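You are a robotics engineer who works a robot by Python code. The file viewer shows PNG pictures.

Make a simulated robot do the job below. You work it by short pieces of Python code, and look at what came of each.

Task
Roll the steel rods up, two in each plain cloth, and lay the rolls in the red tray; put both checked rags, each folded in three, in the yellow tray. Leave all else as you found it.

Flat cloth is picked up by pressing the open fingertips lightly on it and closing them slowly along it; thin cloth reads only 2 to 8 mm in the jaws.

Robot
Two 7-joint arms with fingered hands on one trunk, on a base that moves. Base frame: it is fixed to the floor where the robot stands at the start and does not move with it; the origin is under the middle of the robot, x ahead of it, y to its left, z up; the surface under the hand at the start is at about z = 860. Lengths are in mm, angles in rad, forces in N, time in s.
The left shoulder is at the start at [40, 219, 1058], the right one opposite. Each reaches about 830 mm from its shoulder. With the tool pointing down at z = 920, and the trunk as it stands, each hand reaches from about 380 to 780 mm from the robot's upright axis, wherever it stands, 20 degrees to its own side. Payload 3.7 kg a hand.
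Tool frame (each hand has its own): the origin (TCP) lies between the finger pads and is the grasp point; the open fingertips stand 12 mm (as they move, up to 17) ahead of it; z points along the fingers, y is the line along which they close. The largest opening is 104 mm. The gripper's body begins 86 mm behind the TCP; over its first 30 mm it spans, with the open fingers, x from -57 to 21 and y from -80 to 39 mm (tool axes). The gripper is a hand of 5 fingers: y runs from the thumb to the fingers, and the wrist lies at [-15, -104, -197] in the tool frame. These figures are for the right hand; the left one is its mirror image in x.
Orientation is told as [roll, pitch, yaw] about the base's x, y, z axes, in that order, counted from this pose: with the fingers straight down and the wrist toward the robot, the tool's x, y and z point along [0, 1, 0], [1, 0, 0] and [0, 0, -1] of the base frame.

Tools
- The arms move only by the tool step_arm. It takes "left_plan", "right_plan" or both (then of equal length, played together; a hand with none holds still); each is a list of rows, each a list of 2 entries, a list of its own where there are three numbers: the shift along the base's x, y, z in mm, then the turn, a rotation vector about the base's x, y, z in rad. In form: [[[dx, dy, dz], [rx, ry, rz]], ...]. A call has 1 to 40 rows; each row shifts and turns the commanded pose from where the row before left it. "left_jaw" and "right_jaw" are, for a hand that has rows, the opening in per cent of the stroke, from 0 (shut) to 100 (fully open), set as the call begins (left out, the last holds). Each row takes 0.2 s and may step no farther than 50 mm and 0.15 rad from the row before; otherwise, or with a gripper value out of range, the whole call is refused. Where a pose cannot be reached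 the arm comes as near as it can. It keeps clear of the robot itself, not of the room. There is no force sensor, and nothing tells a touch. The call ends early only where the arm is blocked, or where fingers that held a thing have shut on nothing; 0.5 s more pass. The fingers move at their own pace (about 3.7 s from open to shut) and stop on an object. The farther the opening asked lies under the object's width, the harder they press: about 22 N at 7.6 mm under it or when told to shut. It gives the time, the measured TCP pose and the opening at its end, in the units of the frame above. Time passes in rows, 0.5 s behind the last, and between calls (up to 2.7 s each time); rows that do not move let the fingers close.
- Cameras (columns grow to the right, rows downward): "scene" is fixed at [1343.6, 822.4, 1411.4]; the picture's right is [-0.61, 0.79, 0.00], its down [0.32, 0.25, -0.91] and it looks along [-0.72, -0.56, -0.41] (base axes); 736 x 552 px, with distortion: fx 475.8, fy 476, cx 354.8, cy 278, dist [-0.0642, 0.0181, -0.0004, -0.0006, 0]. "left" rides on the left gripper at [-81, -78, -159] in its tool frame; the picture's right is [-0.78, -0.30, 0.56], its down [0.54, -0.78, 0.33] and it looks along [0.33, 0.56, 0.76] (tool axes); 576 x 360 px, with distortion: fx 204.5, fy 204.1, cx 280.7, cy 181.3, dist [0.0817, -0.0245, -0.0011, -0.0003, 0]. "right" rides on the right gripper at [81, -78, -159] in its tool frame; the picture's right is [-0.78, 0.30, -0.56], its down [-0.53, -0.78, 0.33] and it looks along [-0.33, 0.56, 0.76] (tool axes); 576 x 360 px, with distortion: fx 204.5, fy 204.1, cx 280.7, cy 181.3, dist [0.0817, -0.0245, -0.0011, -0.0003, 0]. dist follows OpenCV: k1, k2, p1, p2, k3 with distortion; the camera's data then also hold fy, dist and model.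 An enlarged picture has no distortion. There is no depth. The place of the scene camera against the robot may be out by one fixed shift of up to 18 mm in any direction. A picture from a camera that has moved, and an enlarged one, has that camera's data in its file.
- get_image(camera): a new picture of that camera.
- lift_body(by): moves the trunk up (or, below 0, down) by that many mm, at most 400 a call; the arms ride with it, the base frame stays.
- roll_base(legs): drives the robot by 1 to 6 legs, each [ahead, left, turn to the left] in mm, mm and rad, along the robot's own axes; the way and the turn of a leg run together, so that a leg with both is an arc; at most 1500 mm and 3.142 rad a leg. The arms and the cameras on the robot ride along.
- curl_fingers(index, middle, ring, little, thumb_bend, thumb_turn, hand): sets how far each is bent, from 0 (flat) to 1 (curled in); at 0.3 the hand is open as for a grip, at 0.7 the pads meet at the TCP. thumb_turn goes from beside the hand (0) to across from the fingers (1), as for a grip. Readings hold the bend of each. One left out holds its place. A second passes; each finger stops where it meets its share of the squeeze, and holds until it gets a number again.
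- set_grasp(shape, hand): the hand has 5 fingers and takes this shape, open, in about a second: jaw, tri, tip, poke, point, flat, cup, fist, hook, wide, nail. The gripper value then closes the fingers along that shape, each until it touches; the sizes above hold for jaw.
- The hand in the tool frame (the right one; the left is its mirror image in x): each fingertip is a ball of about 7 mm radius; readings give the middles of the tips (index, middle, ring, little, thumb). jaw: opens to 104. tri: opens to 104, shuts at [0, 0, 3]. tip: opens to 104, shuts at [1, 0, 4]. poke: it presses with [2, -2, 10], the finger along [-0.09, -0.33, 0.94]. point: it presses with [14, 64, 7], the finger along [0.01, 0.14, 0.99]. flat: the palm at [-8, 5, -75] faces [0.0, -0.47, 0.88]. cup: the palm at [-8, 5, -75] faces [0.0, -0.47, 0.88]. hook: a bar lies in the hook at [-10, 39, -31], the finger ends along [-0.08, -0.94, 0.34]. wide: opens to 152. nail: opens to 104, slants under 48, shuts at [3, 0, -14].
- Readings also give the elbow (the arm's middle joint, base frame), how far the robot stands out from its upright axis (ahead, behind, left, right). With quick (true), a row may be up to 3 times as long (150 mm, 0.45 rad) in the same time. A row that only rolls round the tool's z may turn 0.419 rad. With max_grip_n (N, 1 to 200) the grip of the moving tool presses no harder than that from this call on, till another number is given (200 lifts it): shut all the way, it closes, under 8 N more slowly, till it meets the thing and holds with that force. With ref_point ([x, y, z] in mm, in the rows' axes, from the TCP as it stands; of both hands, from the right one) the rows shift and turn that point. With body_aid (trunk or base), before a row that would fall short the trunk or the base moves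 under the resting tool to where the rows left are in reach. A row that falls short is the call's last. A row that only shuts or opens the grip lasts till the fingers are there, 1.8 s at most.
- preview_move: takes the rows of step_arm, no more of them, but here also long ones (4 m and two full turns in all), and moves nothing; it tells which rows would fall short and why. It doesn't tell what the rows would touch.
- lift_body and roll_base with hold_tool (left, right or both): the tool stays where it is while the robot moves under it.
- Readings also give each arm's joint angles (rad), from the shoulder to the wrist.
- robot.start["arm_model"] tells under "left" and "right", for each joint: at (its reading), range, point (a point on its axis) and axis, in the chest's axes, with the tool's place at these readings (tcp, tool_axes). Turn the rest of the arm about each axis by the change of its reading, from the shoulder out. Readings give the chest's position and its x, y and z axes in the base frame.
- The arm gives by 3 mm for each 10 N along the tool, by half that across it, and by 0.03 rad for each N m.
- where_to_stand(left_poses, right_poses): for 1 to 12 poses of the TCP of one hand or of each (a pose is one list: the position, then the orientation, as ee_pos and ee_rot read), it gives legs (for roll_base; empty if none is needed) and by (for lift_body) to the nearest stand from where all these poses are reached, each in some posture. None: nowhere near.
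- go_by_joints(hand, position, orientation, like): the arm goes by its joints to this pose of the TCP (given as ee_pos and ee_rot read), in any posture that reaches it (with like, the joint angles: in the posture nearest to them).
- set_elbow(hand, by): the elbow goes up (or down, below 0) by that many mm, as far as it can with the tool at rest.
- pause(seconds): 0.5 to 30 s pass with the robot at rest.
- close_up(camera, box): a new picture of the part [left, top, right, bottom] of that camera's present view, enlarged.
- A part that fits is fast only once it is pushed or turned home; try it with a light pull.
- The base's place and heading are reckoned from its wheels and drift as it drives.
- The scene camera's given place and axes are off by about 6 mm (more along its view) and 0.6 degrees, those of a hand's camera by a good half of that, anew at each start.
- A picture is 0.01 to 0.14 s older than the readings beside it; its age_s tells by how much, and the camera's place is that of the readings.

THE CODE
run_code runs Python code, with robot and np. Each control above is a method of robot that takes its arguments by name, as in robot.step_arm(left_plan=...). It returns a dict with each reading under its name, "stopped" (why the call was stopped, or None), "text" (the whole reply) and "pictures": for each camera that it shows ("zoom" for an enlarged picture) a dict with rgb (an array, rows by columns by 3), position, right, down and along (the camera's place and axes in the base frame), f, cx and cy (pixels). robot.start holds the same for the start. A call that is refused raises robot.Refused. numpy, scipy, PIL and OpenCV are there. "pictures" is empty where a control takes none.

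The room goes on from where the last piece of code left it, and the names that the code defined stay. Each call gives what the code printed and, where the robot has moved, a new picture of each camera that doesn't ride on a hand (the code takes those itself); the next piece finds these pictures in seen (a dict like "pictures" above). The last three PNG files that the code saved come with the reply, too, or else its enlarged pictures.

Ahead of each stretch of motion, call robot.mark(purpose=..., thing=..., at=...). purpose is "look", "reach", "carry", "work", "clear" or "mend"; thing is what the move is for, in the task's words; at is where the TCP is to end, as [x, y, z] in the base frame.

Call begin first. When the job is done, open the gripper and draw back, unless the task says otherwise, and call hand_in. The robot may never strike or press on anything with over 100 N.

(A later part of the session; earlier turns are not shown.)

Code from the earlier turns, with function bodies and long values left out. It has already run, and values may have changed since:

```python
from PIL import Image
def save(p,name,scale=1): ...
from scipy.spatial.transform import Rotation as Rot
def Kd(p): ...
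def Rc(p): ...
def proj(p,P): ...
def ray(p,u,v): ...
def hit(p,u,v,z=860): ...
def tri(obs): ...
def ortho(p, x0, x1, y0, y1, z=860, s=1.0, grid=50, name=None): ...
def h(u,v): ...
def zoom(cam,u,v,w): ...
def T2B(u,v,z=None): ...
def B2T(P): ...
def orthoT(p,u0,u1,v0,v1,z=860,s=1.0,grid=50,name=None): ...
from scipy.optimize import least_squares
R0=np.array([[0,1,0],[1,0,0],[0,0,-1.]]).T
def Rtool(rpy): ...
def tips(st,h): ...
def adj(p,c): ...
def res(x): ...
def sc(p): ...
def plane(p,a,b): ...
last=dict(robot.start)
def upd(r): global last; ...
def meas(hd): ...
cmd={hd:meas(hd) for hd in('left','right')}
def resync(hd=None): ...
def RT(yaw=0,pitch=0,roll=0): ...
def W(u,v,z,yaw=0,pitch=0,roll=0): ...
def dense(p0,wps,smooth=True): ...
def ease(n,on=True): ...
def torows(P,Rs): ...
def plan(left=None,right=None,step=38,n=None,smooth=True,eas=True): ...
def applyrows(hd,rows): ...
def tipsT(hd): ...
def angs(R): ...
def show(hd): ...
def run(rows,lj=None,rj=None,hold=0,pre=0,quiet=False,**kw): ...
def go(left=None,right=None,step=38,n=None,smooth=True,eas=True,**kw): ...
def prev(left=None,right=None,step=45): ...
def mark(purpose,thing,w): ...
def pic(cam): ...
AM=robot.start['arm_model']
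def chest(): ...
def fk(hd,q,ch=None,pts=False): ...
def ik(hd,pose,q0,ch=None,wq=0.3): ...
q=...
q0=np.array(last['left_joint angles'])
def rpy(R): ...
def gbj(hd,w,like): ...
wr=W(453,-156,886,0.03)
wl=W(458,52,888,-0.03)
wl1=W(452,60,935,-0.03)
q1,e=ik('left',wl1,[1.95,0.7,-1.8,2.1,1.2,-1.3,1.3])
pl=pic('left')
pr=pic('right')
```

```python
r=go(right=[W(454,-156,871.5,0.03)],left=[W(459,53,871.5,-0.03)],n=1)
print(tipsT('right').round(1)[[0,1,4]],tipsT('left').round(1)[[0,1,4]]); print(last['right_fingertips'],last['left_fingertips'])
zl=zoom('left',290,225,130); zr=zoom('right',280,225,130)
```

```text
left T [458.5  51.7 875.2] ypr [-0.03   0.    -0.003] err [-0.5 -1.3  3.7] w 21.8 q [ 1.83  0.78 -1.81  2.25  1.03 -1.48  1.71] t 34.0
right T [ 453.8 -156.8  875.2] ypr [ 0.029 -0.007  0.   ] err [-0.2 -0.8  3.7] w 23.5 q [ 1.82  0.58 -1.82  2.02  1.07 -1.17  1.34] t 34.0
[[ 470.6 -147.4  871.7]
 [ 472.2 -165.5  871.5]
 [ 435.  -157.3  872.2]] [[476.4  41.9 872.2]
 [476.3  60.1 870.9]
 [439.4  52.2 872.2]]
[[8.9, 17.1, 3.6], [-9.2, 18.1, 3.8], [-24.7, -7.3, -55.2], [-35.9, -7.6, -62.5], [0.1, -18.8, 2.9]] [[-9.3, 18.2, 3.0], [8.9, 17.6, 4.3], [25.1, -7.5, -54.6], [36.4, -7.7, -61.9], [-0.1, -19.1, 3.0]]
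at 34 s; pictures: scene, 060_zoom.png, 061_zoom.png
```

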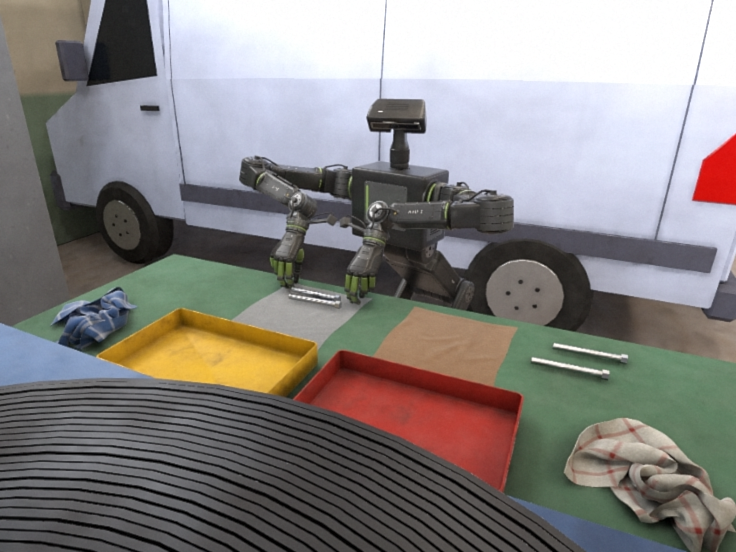

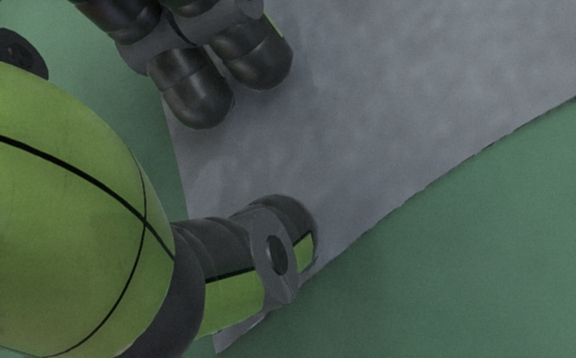

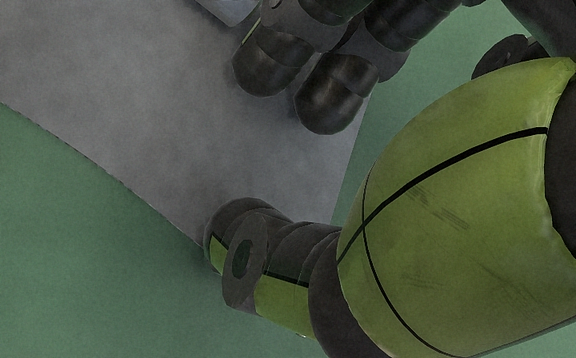

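```python
r=go(right=[W(459,-156,873,0.03)],left=[W(464,53,873,-0.03)],n=4,eas=False,lj=0,rj=0,max_grip_n=25,hold=2)
print(tipsT('right').round(1)[[0,1,4]],tipsT('left').round(1)[[0,1,4]])
zl=zoom('left',290,225,130); zr=zoom('right',280,225,130); zs=zoom('scene',330,290,123)
```

```text
left T [463.9  51.2 875.3] ypr [-0.032 -0.001 -0.005] err [-0.1 -1.8  2.3] w 0.0 q [ 1.83  0.79 -1.81  2.24  1.03 -1.47  1.69] t 35.7
right T [ 458.7 -156.1  876.6] ypr [ 0.029 -0.005  0.002] err [-0.3 -0.1  3.6] w 0.0 q [ 1.82  0.57 -1.81  2.    1.08 -1.17  1.33] t 35.7
[[ 455.2 -145.8  875. ]
 [ 463.4 -163.7  872. ]
 [ 455.8 -155.6  873.4]] [[465.   43.7 872. ]
 [466.8  61.1 872.3]
 [461.9  52.1 873.8]]
at 36 s; pictures: scene, 064_zoom.png, 065_zoom.png, 066_zoom.png
```

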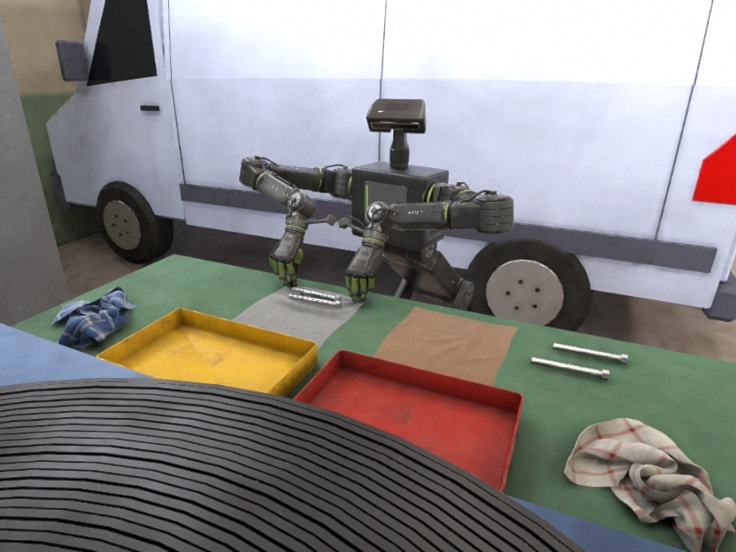

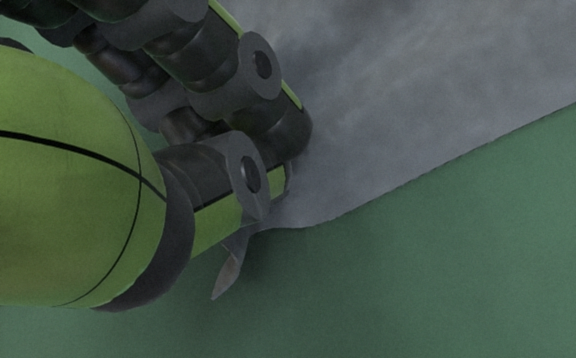

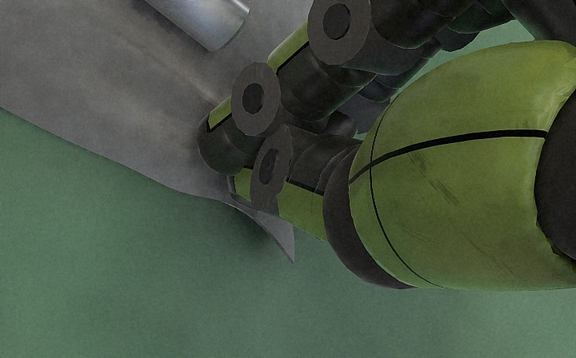

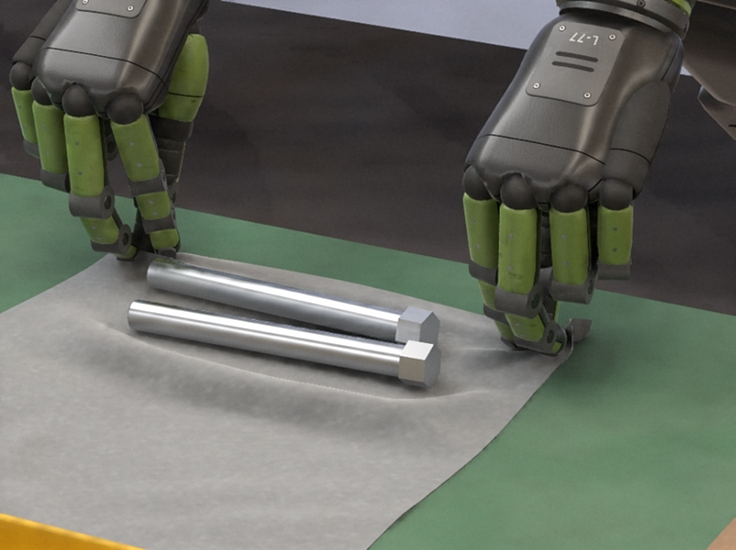

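```python
mark('work','plain cloth',W(540,-156,895))
r=go(right=[W(466,-156,888,0.03,0.05),W(484,-156,905,0.03,0.2)],left=[W(470,53,888,-0.03,0.05),W(486,53,905,-0.03,0.2)],step=14)
print(tipsT('right').round(1)[[0,1,4]],tipsT('left').round(1)[[0,1,4]])
def two(name='h.png',s=1.5):
    a=pic('left');b=pic('right')
    Image.fromarray(np.hstack([a['rgb'],b['rgb']])).resize((int(1152*s),int(360*s)),Image.LANCZOS).save(name); return a,b
pl,pr=two(); zs=zoom('scene',330,290,123); save(zs,'s.png')
```

```text
left T [486.   52.4 905.5] ypr [-0.034  0.202  0.002] err [-0.  -0.6  0.5] w 0.0 q [ 1.89  0.76 -1.75  1.99  1.36 -1.45  1.42] t 37.3
right T [ 483.6 -155.5  905.9] ypr [0.032 0.199 0.   ] err [-0.4  0.5  0.9] w 0.0 q [ 1.87  0.46 -1.76  1.7   1.44 -1.24  1.03] t 37.3
[[ 485.1 -146.1  903. ]
 [ 487.3 -164.4  900. ]
 [ 480.5 -156.8  904.2]] [[486.8  43.6 901.8]
 [484.9  62.6 904.2]
 [490.7  51.7 905.1]]
at 38 s; pictures: scene, h.png, s.png
```

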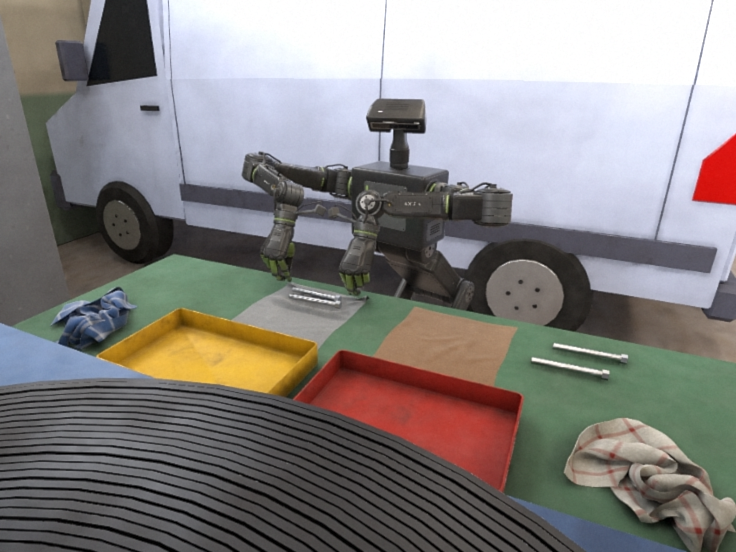

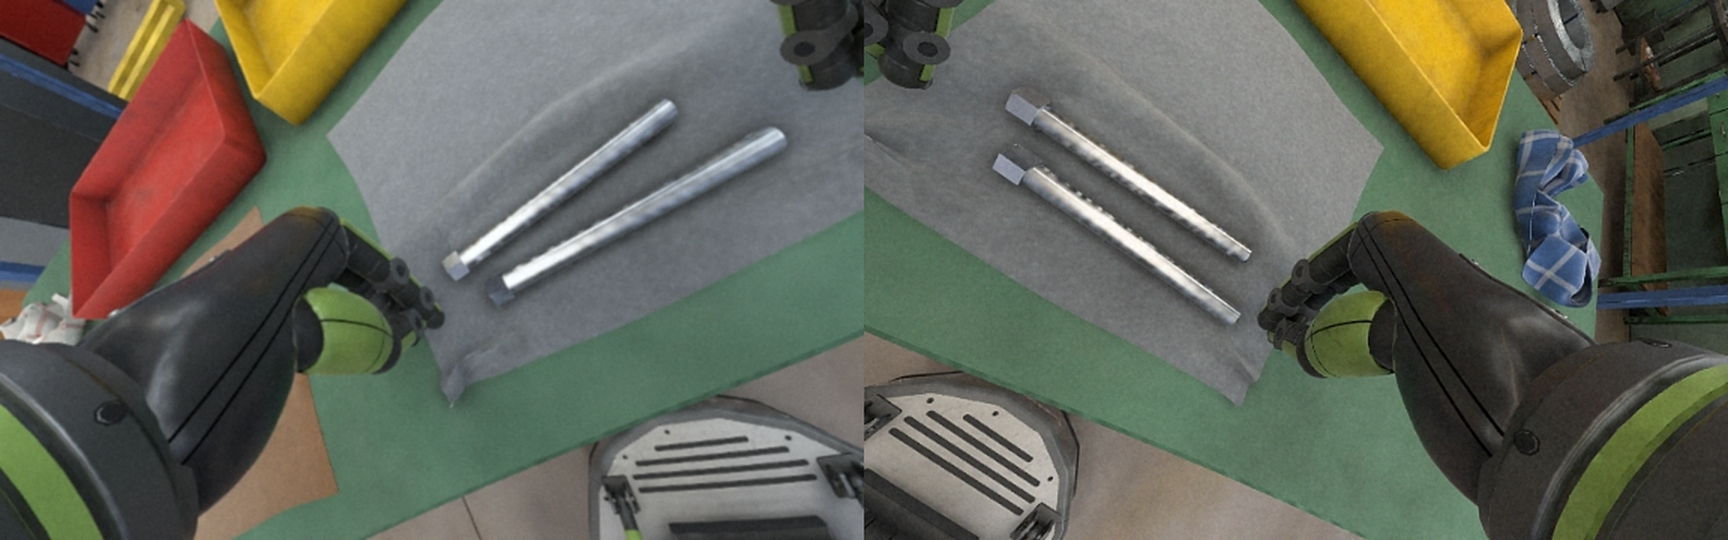

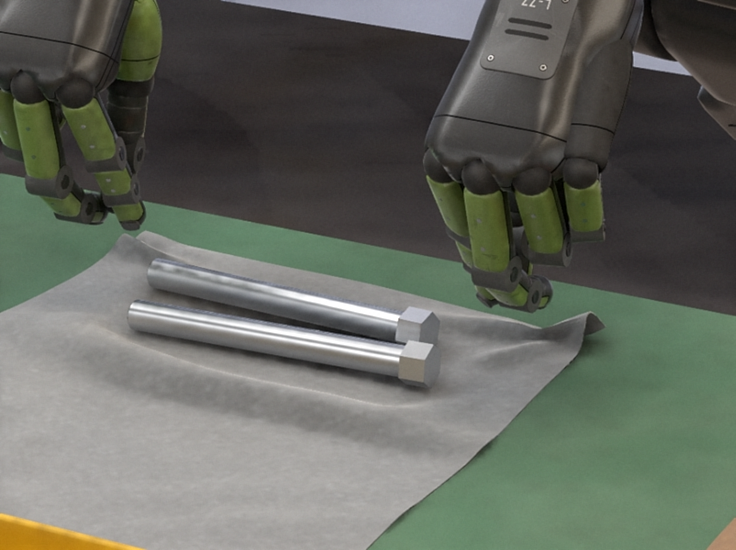

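```python
zl=zoom('left',305,245,100); zr=zoom('right',250,245,100)
a=sc(zoom('scene',345,296,60)); b=sc(zoom('scene',292,287,60))
Image.fromarray(np.hstack([zl['rgb'],zr['rgb']])).resize((1728,540),Image.LANCZOS).save('h.png')
Image.fromarray(np.hstack([b['rgb'],a['rgb']])).save('s.png')
i1=orthoT(pl,410,600,-60,120,z=866,s=4,grid=20); i2=orthoT(pr,410,600,-220,-40,z=866,s=4,grid=20)
Image.fromarray(np.hstack([np.array(i1),np.array(i2)])).save('o.png')
```

```text
at 38 s; pictures: h.png, s.png, o.png
```

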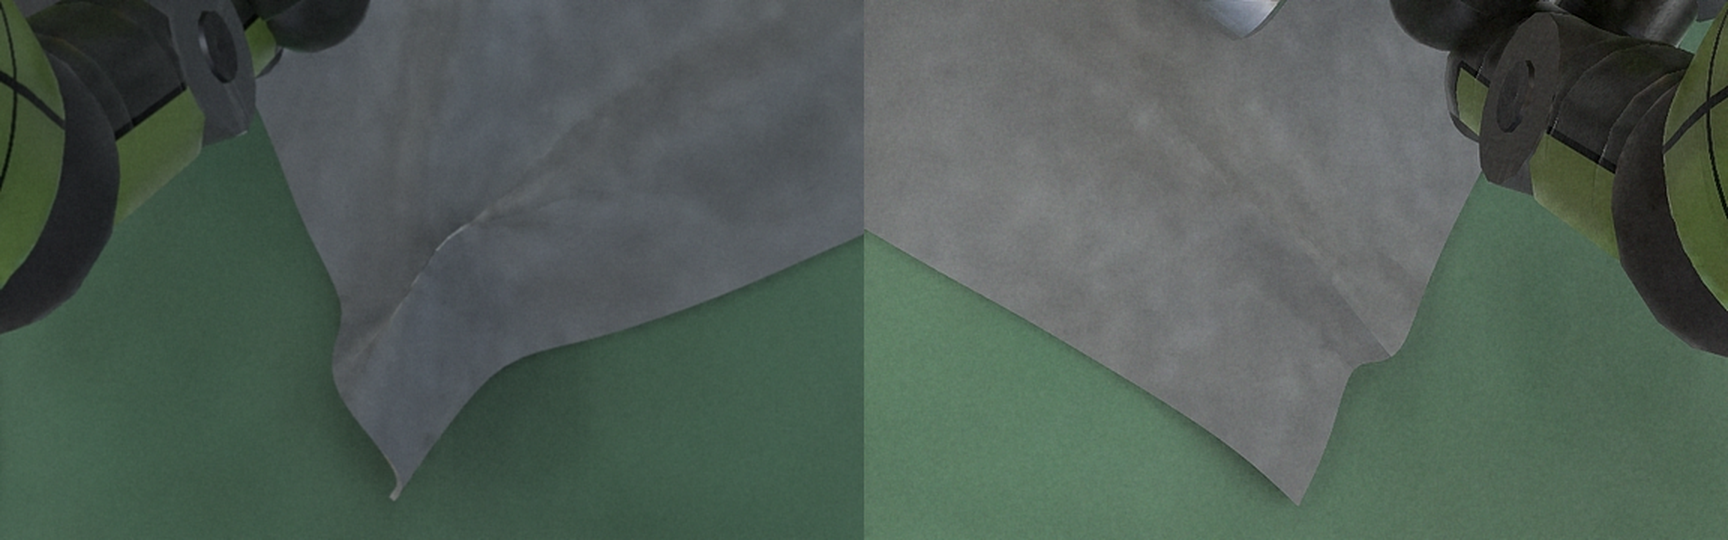

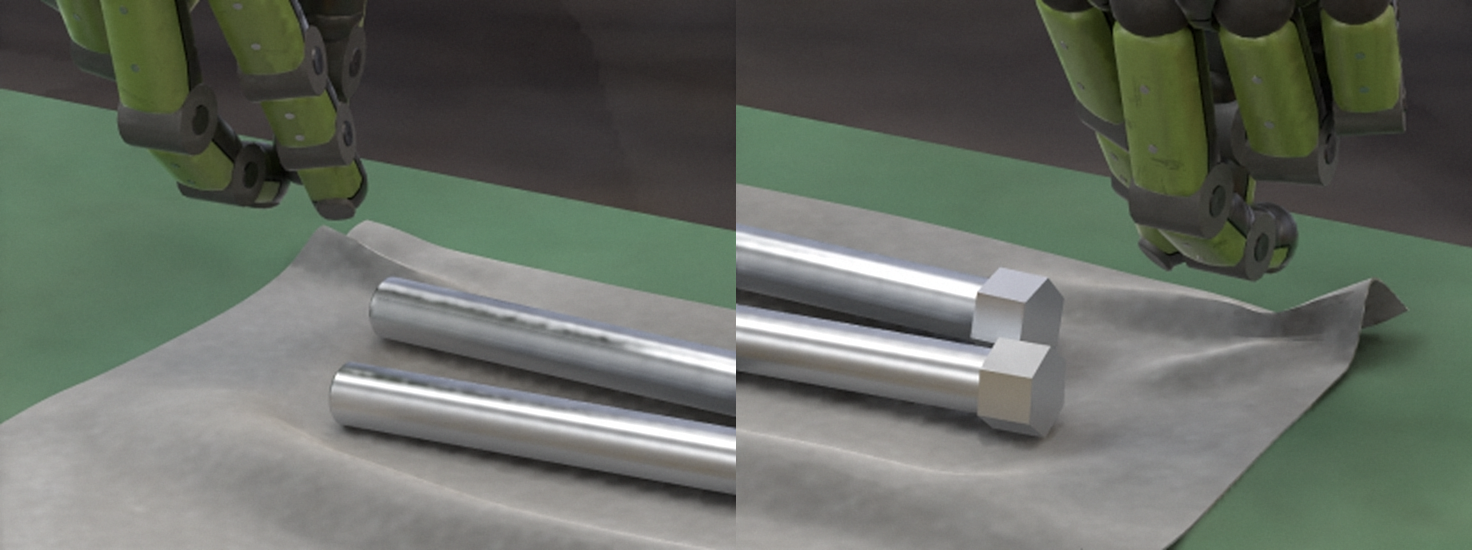

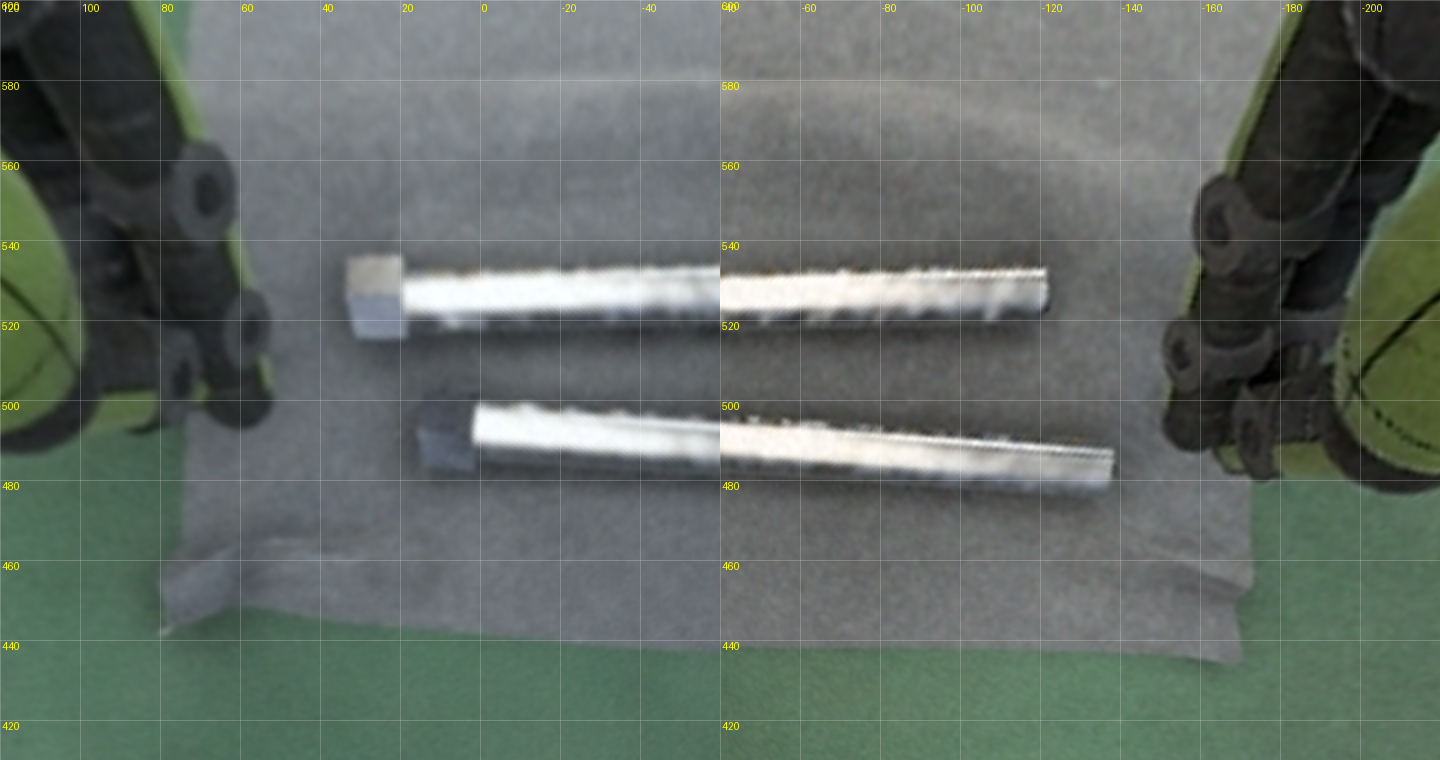

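```python
mark('mend','plain cloth',W(472,-154,873))
r=go(right=[W(474,-154,893,0.03,0.03)],left=[W(484,54,893,-0.03,0.03)],n=5,lj=44,rj=44,hold=2)
r=go(right=[W(472,-154,873,0.03,-0.015)],left=[W(484,54,873,-0.03,-0.015)],n=3)
print(tipsT('right').round(1)[[0,1,4]],tipsT('left').round(1)[[0,1,4]])
zl=zoom('left',290,225,160); zr=zoom('right',280,225,160)
Image.fromarray(np.hstack([zl['rgb'],zr['rgb']])).resize((1728,540),Image.LANCZOS).save('h.png')
```

```text
left T [483.6  53.3 893.2] ypr [-0.033  0.035 -0.001] err [-0.4 -0.7  0.2] w 45.1 q [ 1.87  0.79 -1.78  2.14  1.13 -1.44  1.58] t 39.7
right T [ 473.3 -154.5  893.9] ypr [0.029 0.028 0.002] err [-0.7 -0.5  0.9] w 45.1 q [ 1.86  0.54 -1.79  1.91  1.19 -1.17  1.24] t 39.7
left T [484.2  53.3 875.5] ypr [-0.032 -0.018 -0.004] err [ 0.2 -0.7  2.5] w 45.1 q [ 1.83  0.79 -1.82  2.18  1.01 -1.43  1.65] t 40.7
right T [ 471.3 -153.9  875.8] ypr [ 0.027 -0.014  0.   ] err [-0.7  0.1  2.8] w 45.1 q [ 1.83  0.54 -1.84  1.95  1.08 -1.14  1.33] t 40.7
[[ 501.7 -144.9  872.7]
 [ 501.2 -162.   872.1]
 [ 440.1 -155.1  872.8]] [[512.8  42.9 872. ]
 [514.6  61.2 871.6]
 [453.1  54.8 872.4]]
at 41 s; pictures: scene, h.png
```

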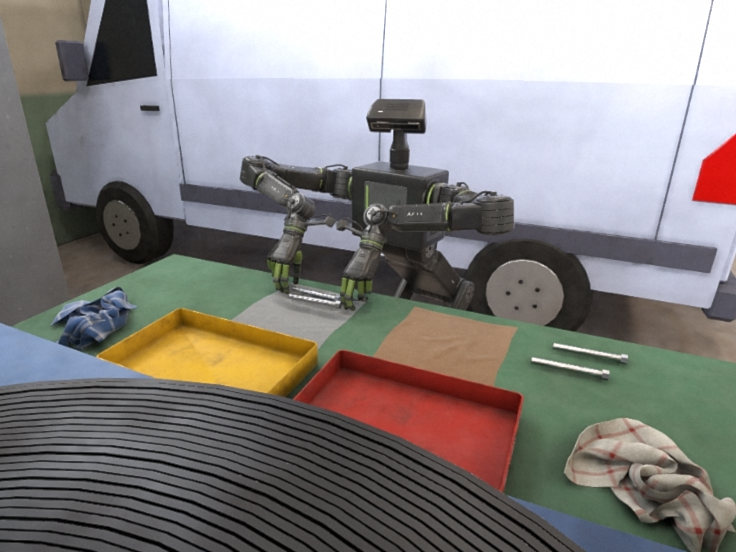

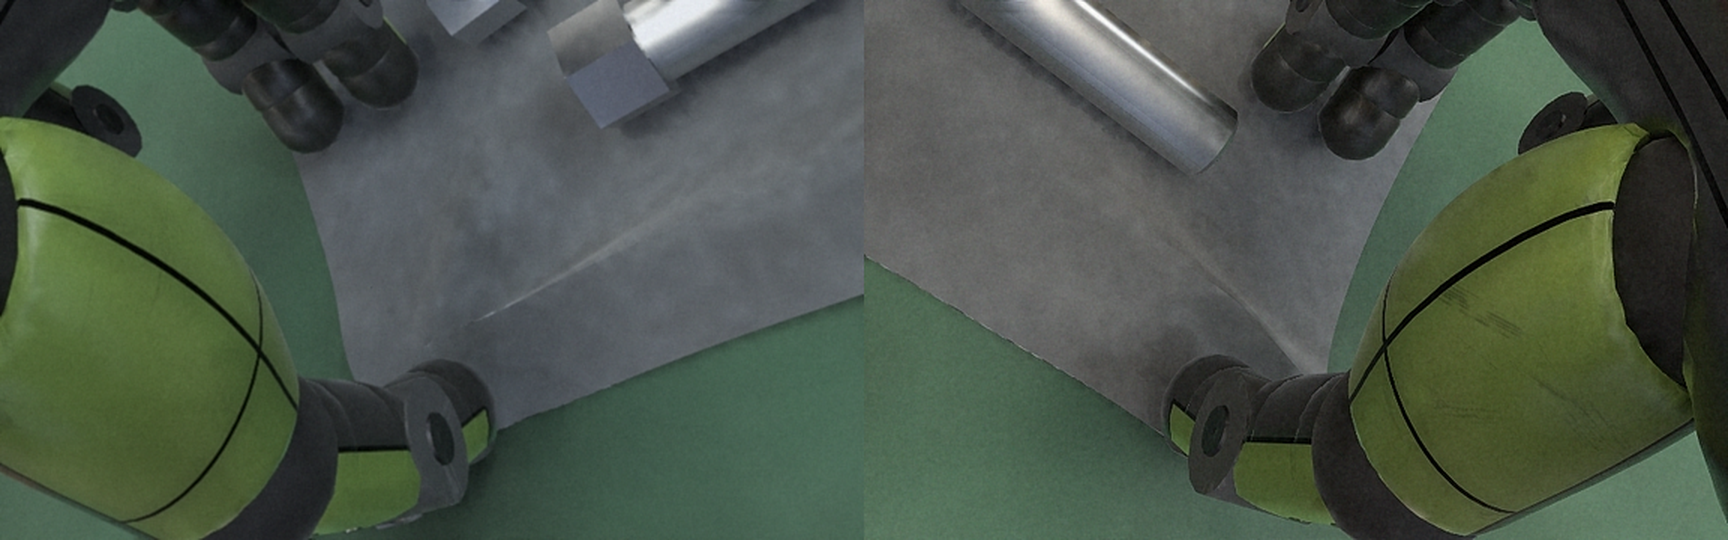

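```python
def hz(w=160,name='h.png',v=225):
    zl=zoom('left',290,v,w); zr=zoom('right',280,v,w)
    Image.fromarray(np.hstack([zl['rgb'],zr['rgb']])).resize((1728,540),Image.LANCZOS).save(name); return zl,zr
def tp():
    for hd in('left','right'): print(hd,tipsT(hd).round(1)[[0,1,4]].tolist(),last[hd+'_bend'])
r=go(right=[W(483,-154,873,0.03,-0.015)],left=[W(495,54,873,-0.03,-0.015)],n=5,eas=False,lj=15,rj=15,max_grip_n=10)
tp(); hz(); zs=zoom('scene',325,290,110); save(zs,'s.png')
```

```text
left T [494.5  53.8 874. ] ypr [-0.032 -0.014 -0.002] err [-0.5 -0.2  1. ] w 13.0 q [ 1.84  0.79 -1.84  2.14  1.02 -1.4   1.63] t 42.2
right T [ 482.3 -153.4  874.2] ypr [ 0.029 -0.012  0.   ] err [-0.7  0.6  1.2] w 12.8 q [ 1.83  0.52 -1.83  1.91  1.09 -1.13  1.3 ] t 42.2
left [[502.3, 45.4, 872.4], [503.7, 62.3, 871.7], [487.5, 52.6, 873.2]] [0.7, 0.7, 0.99, 1.0, 0.65, 1.0]
right [[489.5, -145.1, 870.8], [492.9, -162.2, 872.9], [473.0, -152.9, 873.3]] [0.7, 0.7, 0.99, 1.0, 0.65, 1.0]
at 43 s; pictures: scene, h.png, s.png
```

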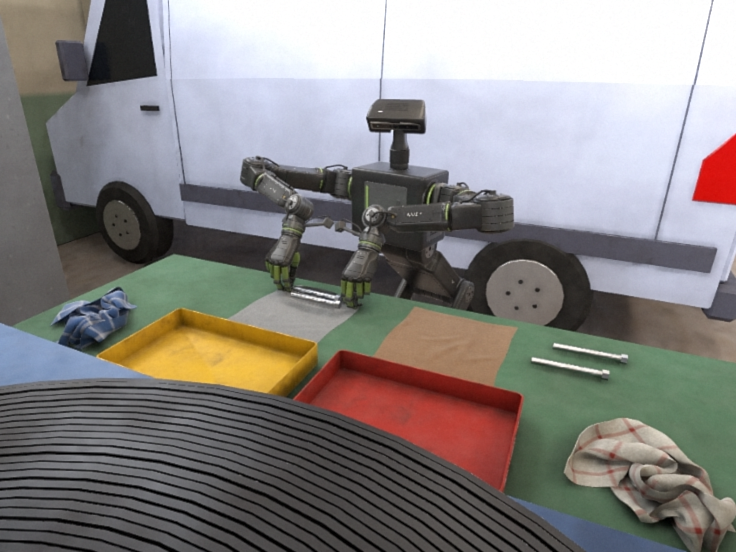

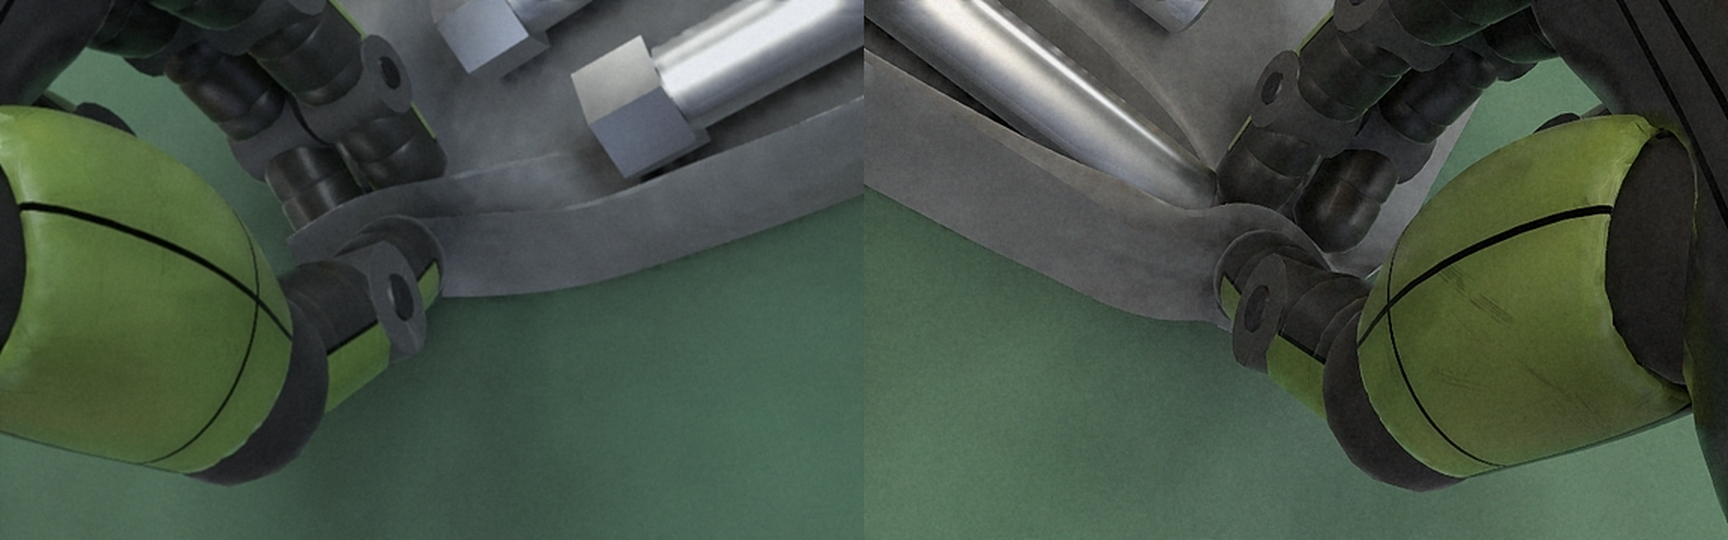

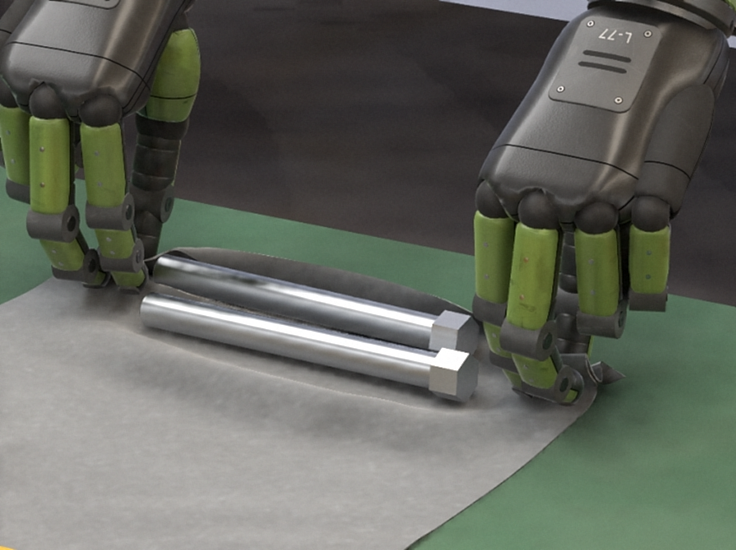

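```python
r=go(right=[W(484,-154,873.5,0.03,-0.015)],left=[W(496,54,873.5,-0.03,-0.015)],n=1,lj=0,rj=0,max_grip_n=10,hold=3)
tp()
mark('work','plain cloth',W(545,-154,895))
r=go(right=[W(488,-153,890,0.03,0.03)],left=[W(499,53,890,-0.03,0.03)],n=3)
tp(); hz(); zs=zoom('scene',325,290,110); save(zs,'s.png')
```

```text
left T [495.5  53.3 874.9] ypr [-0.032 -0.014 -0.002] err [-0.5 -0.7  1.4] w 5.5 q [ 1.84  0.78 -1.84  2.14  1.02 -1.4   1.62] t 44.0
right T [ 483.1 -153.7  874.9] ypr [ 0.027 -0.012  0.   ] err [-0.9  0.3  1.4] w 6.8 q [ 1.83  0.52 -1.83  1.9   1.09 -1.13  1.3 ] t 44.0
left [[502.1, 45.2, 871.9], [501.5, 60.5, 872.2], [487.4, 52.5, 872.4]] [0.7, 0.71, 1.0, 1.0, 0.67, 1.0]
right [[489.8, -145.1, 872.0], [490.1, -161.0, 872.9], [476.2, -154.3, 874.3]] [0.7, 0.7, 1.0, 1.0, 0.67, 1.0]
left T [498.8  53.6 890.1] ypr [-0.032  0.031 -0.001] err [-0.2  0.6  0.1] w 5.5 q [ 1.87  0.78 -1.8   2.09  1.12 -1.41  1.55] t 45.8
right T [ 486.5 -152.6  890.7] ypr [0.029 0.033 0.   ] err [-1.5  0.4  0.7] w 6.6 q [ 1.85  0.51 -1.8   1.85  1.2  -1.15  1.22] t 45.8
left [[505.2, 45.5, 886.8], [504.6, 60.8, 887.1], [490.6, 52.8, 888.0]] [0.7, 0.71, 1.0, 1.0, 0.67, 1.0]
right [[493.0, -143.9, 887.5], [493.3, -159.8, 888.4], [479.5, -153.2, 890.4]] [0.71, 0.71, 1.0, 1.0, 0.67, 1.0]
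at 46 s; pictures: scene, h.png, s.png
```

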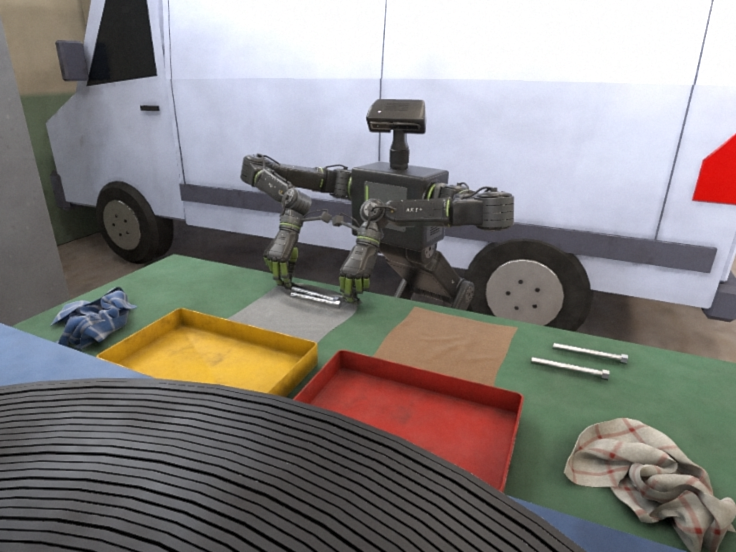

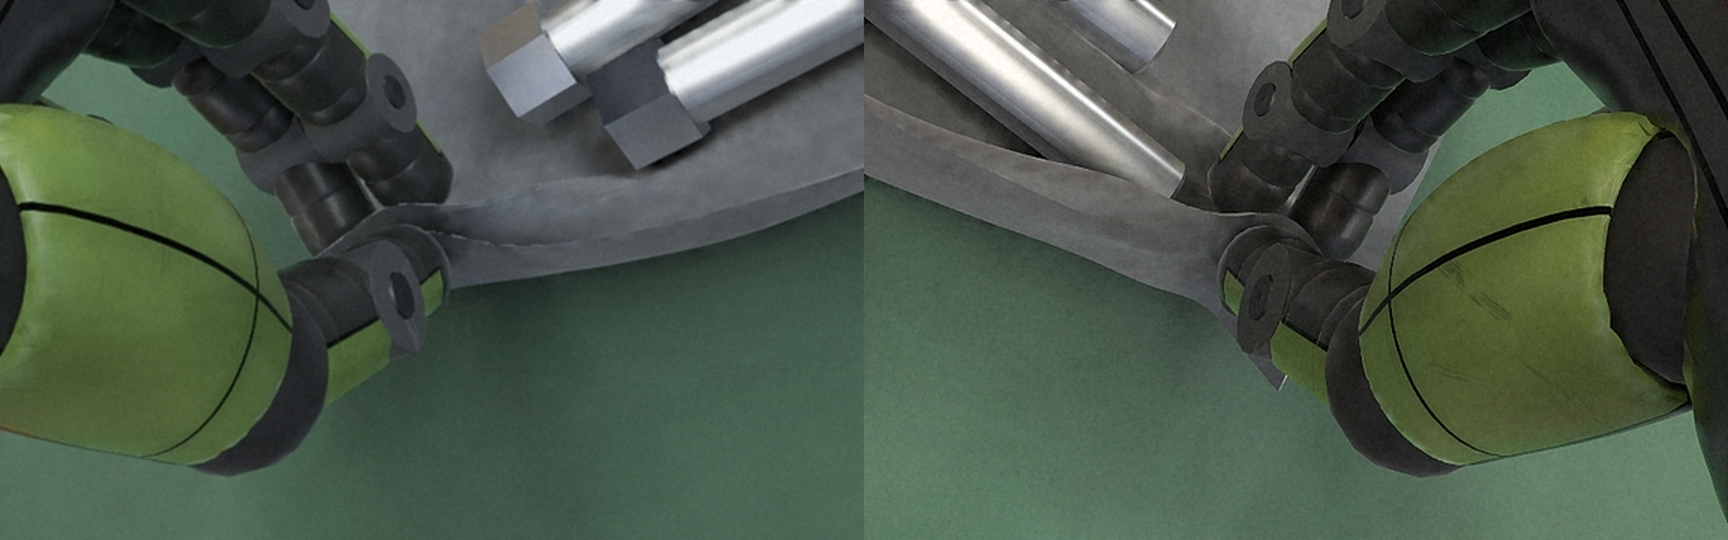

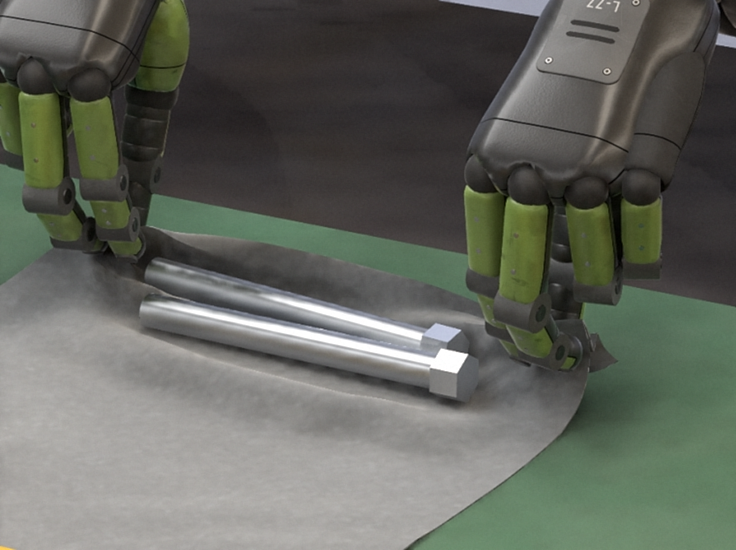

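```python
r=go(right=[W(503,-153,905,0.03,0.15),W(532,-154,908,0.03,0.35)],left=[W(510,53,905,-0.03,0.15),W(535,54,908,-0.03,0.35)],step=12)
tp(); hz(260,v=190); zs=zoom('scene',325,290,110); save(zs,'s.png')
```

```text
left T [534.8  55.4 908.4] ypr [-0.033  0.349 -0.002] err [-0.2  1.4  0.4] w 5.5 q [ 1.85  0.69 -1.73  1.66  1.51 -1.45  1.16] t 48.1
right T [ 531.4 -153.8  909.2] ypr [ 0.029  0.347 -0.002] err [-0.6  0.2  1.2] w 6.6 q [ 1.82  0.28 -1.73  1.27  1.62 -1.33  0.75] t 48.1
left [[539.9, 47.4, 903.2], [539.5, 62.7, 903.8], [526.4, 54.6, 908.9]] [0.7, 0.71, 1.0, 1.0, 0.67, 1.0]
right [[536.6, -145.2, 904.0], [537.2, -161.1, 905.0], [524.6, -154.4, 911.1]] [0.71, 0.71, 1.0, 1.0, 0.67, 1.0]
at 48 s; pictures: scene, h.png, s.png
```

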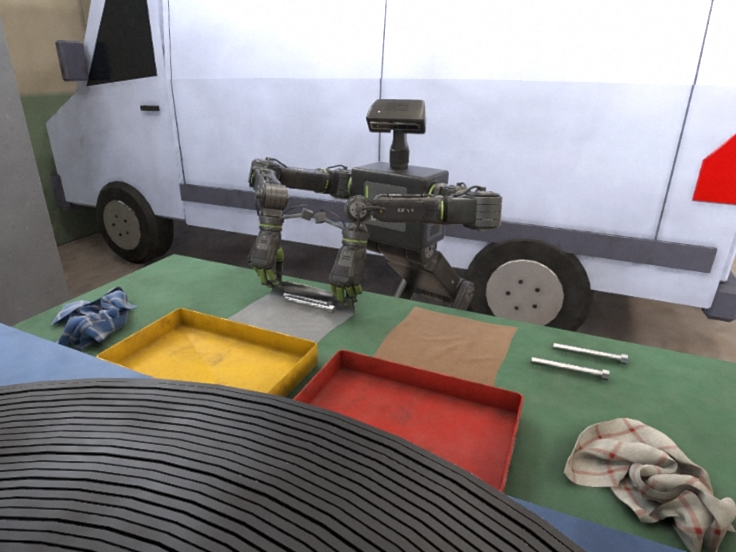

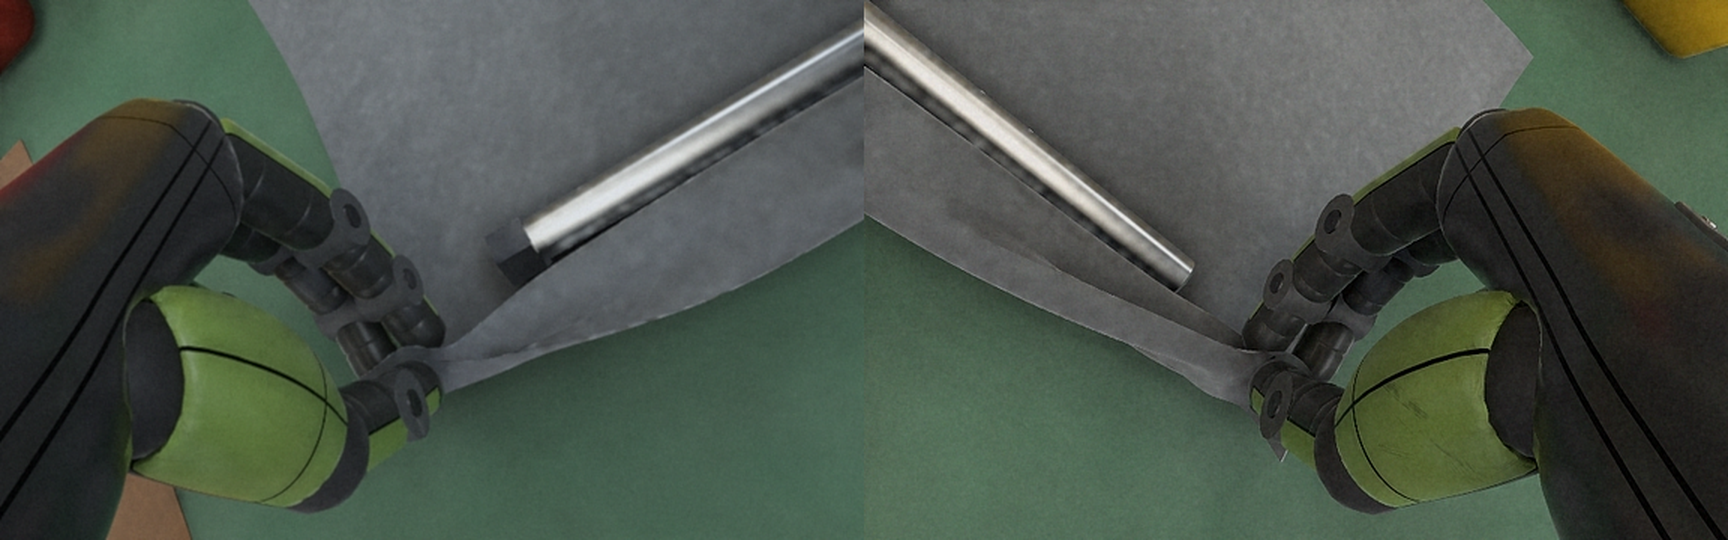

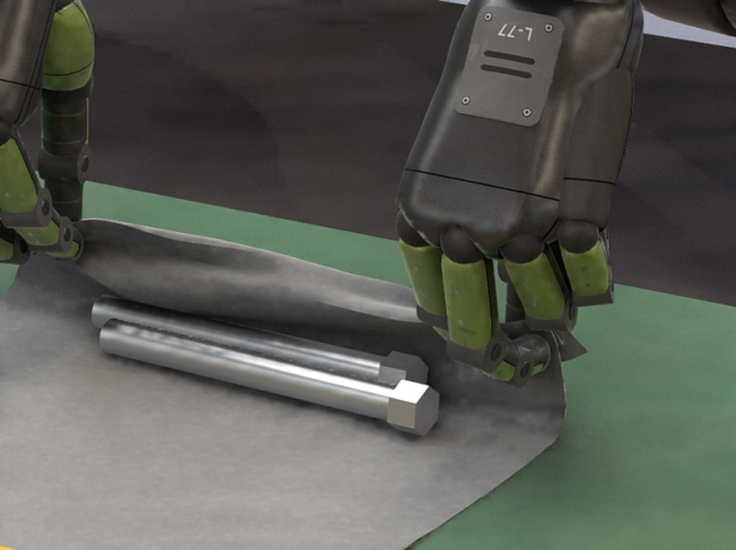

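```python
for nm,u,v,z in [('far tip',105,338,868),('far head',427,412,871),('near tip',96,314,869),('near head',415,375,872)]:
    print(nm,B2T(hit(sc(zs),u,v,z)).round(1))
pl,pr=two()
i1=orthoT(pl,460,760,-60,120,z=872,s=3,grid=20); i2=orthoT(pr,460,760,-220,-40,z=872,s=3,grid=20)
Image.fromarray(np.hstack([np.array(i1),np.array(i2)])).save('o.png')
```

```text
far tip [ 540.8 -124.5  868. ]
far head [548.5  25.  871. ]
near tip [ 525.1 -138.8  869. ]
near head [524.4   7.2 872. ]
at 48 s; pictures: h.png, o.png
```

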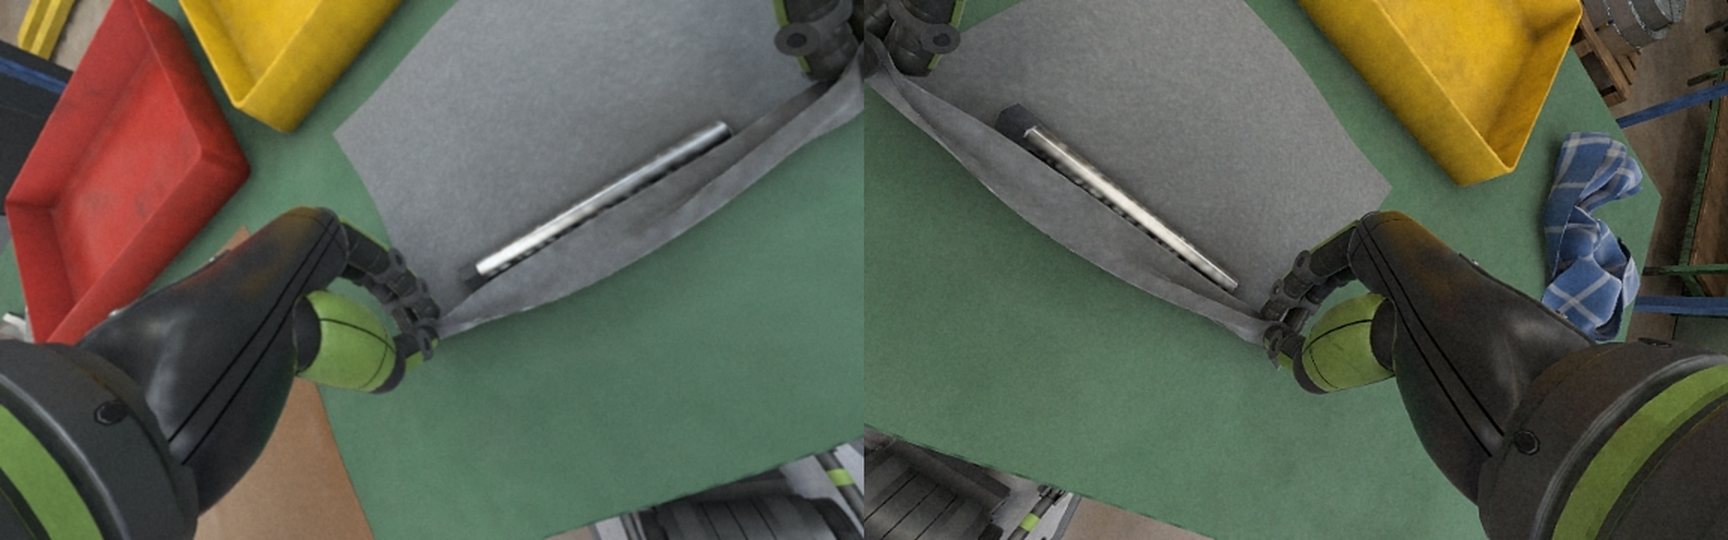

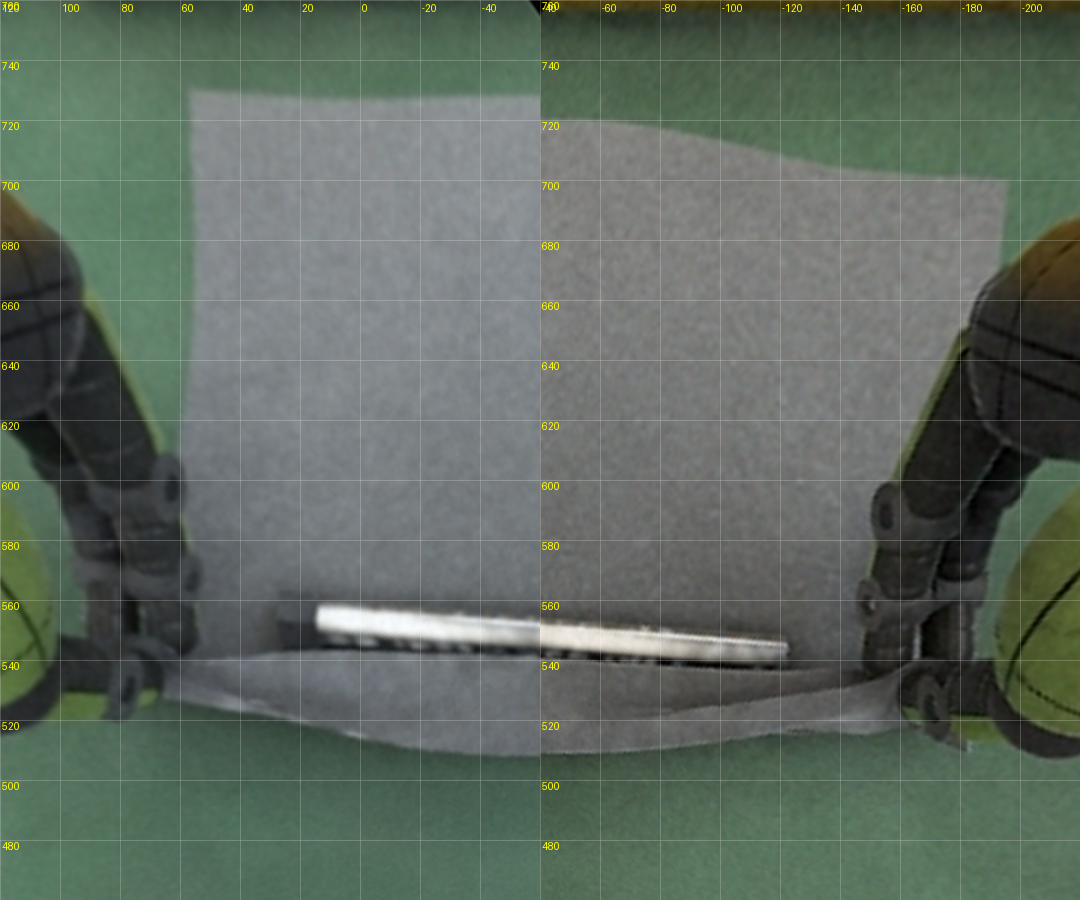

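```python
r=go(right=[W(552,-156,902,0.02,0.42),W(566,-157,885,0.0,0.45)],left=[W(561,53,902,-0.04,0.42),W(577,52,885,-0.06,0.45)],step=12)
tp(); pl,pr=two(); zs=zoom('scene',320,293,110); save(zs,'s.png')
i1=orthoT(pl,460,760,-60,120,z=880,s=3,grid=20); i2=orthoT(pr,460,760,-220,-40,z=880,s=3,grid=20)
Image.fromarray(np.hstack([np.array(i1),np.array(i2)])).save('o.png')
```

```text
left T [577.4  52.5 884.9] ypr [-0.066  0.45  -0.004] err [ 0.4  0.5 -0.1] w 5.5 q [ 1.78  0.58 -1.74  1.35  1.6  -1.43  0.92] t 49.6
right T [ 565.9 -157.1  885.8] ypr [-0.002  0.452 -0.004] err [-0.1 -0.1  0.8] w 6.6 q [ 1.74  0.11 -1.72  0.89  1.68 -1.4   0.55] t 49.6
left [[581.9, 44.0, 879.8], [581.8, 59.6, 879.9], [569.0, 52.0, 886.3]] [0.7, 0.71, 1.0, 1.0, 0.67, 1.0]
right [[570.8, -148.6, 880.1], [571.0, -164.5, 881.0], [559.4, -157.5, 888.4]] [0.71, 0.71, 1.0, 1.0, 0.67, 1.0]
at 50 s; pictures: scene, h.png, s.png, o.png
```

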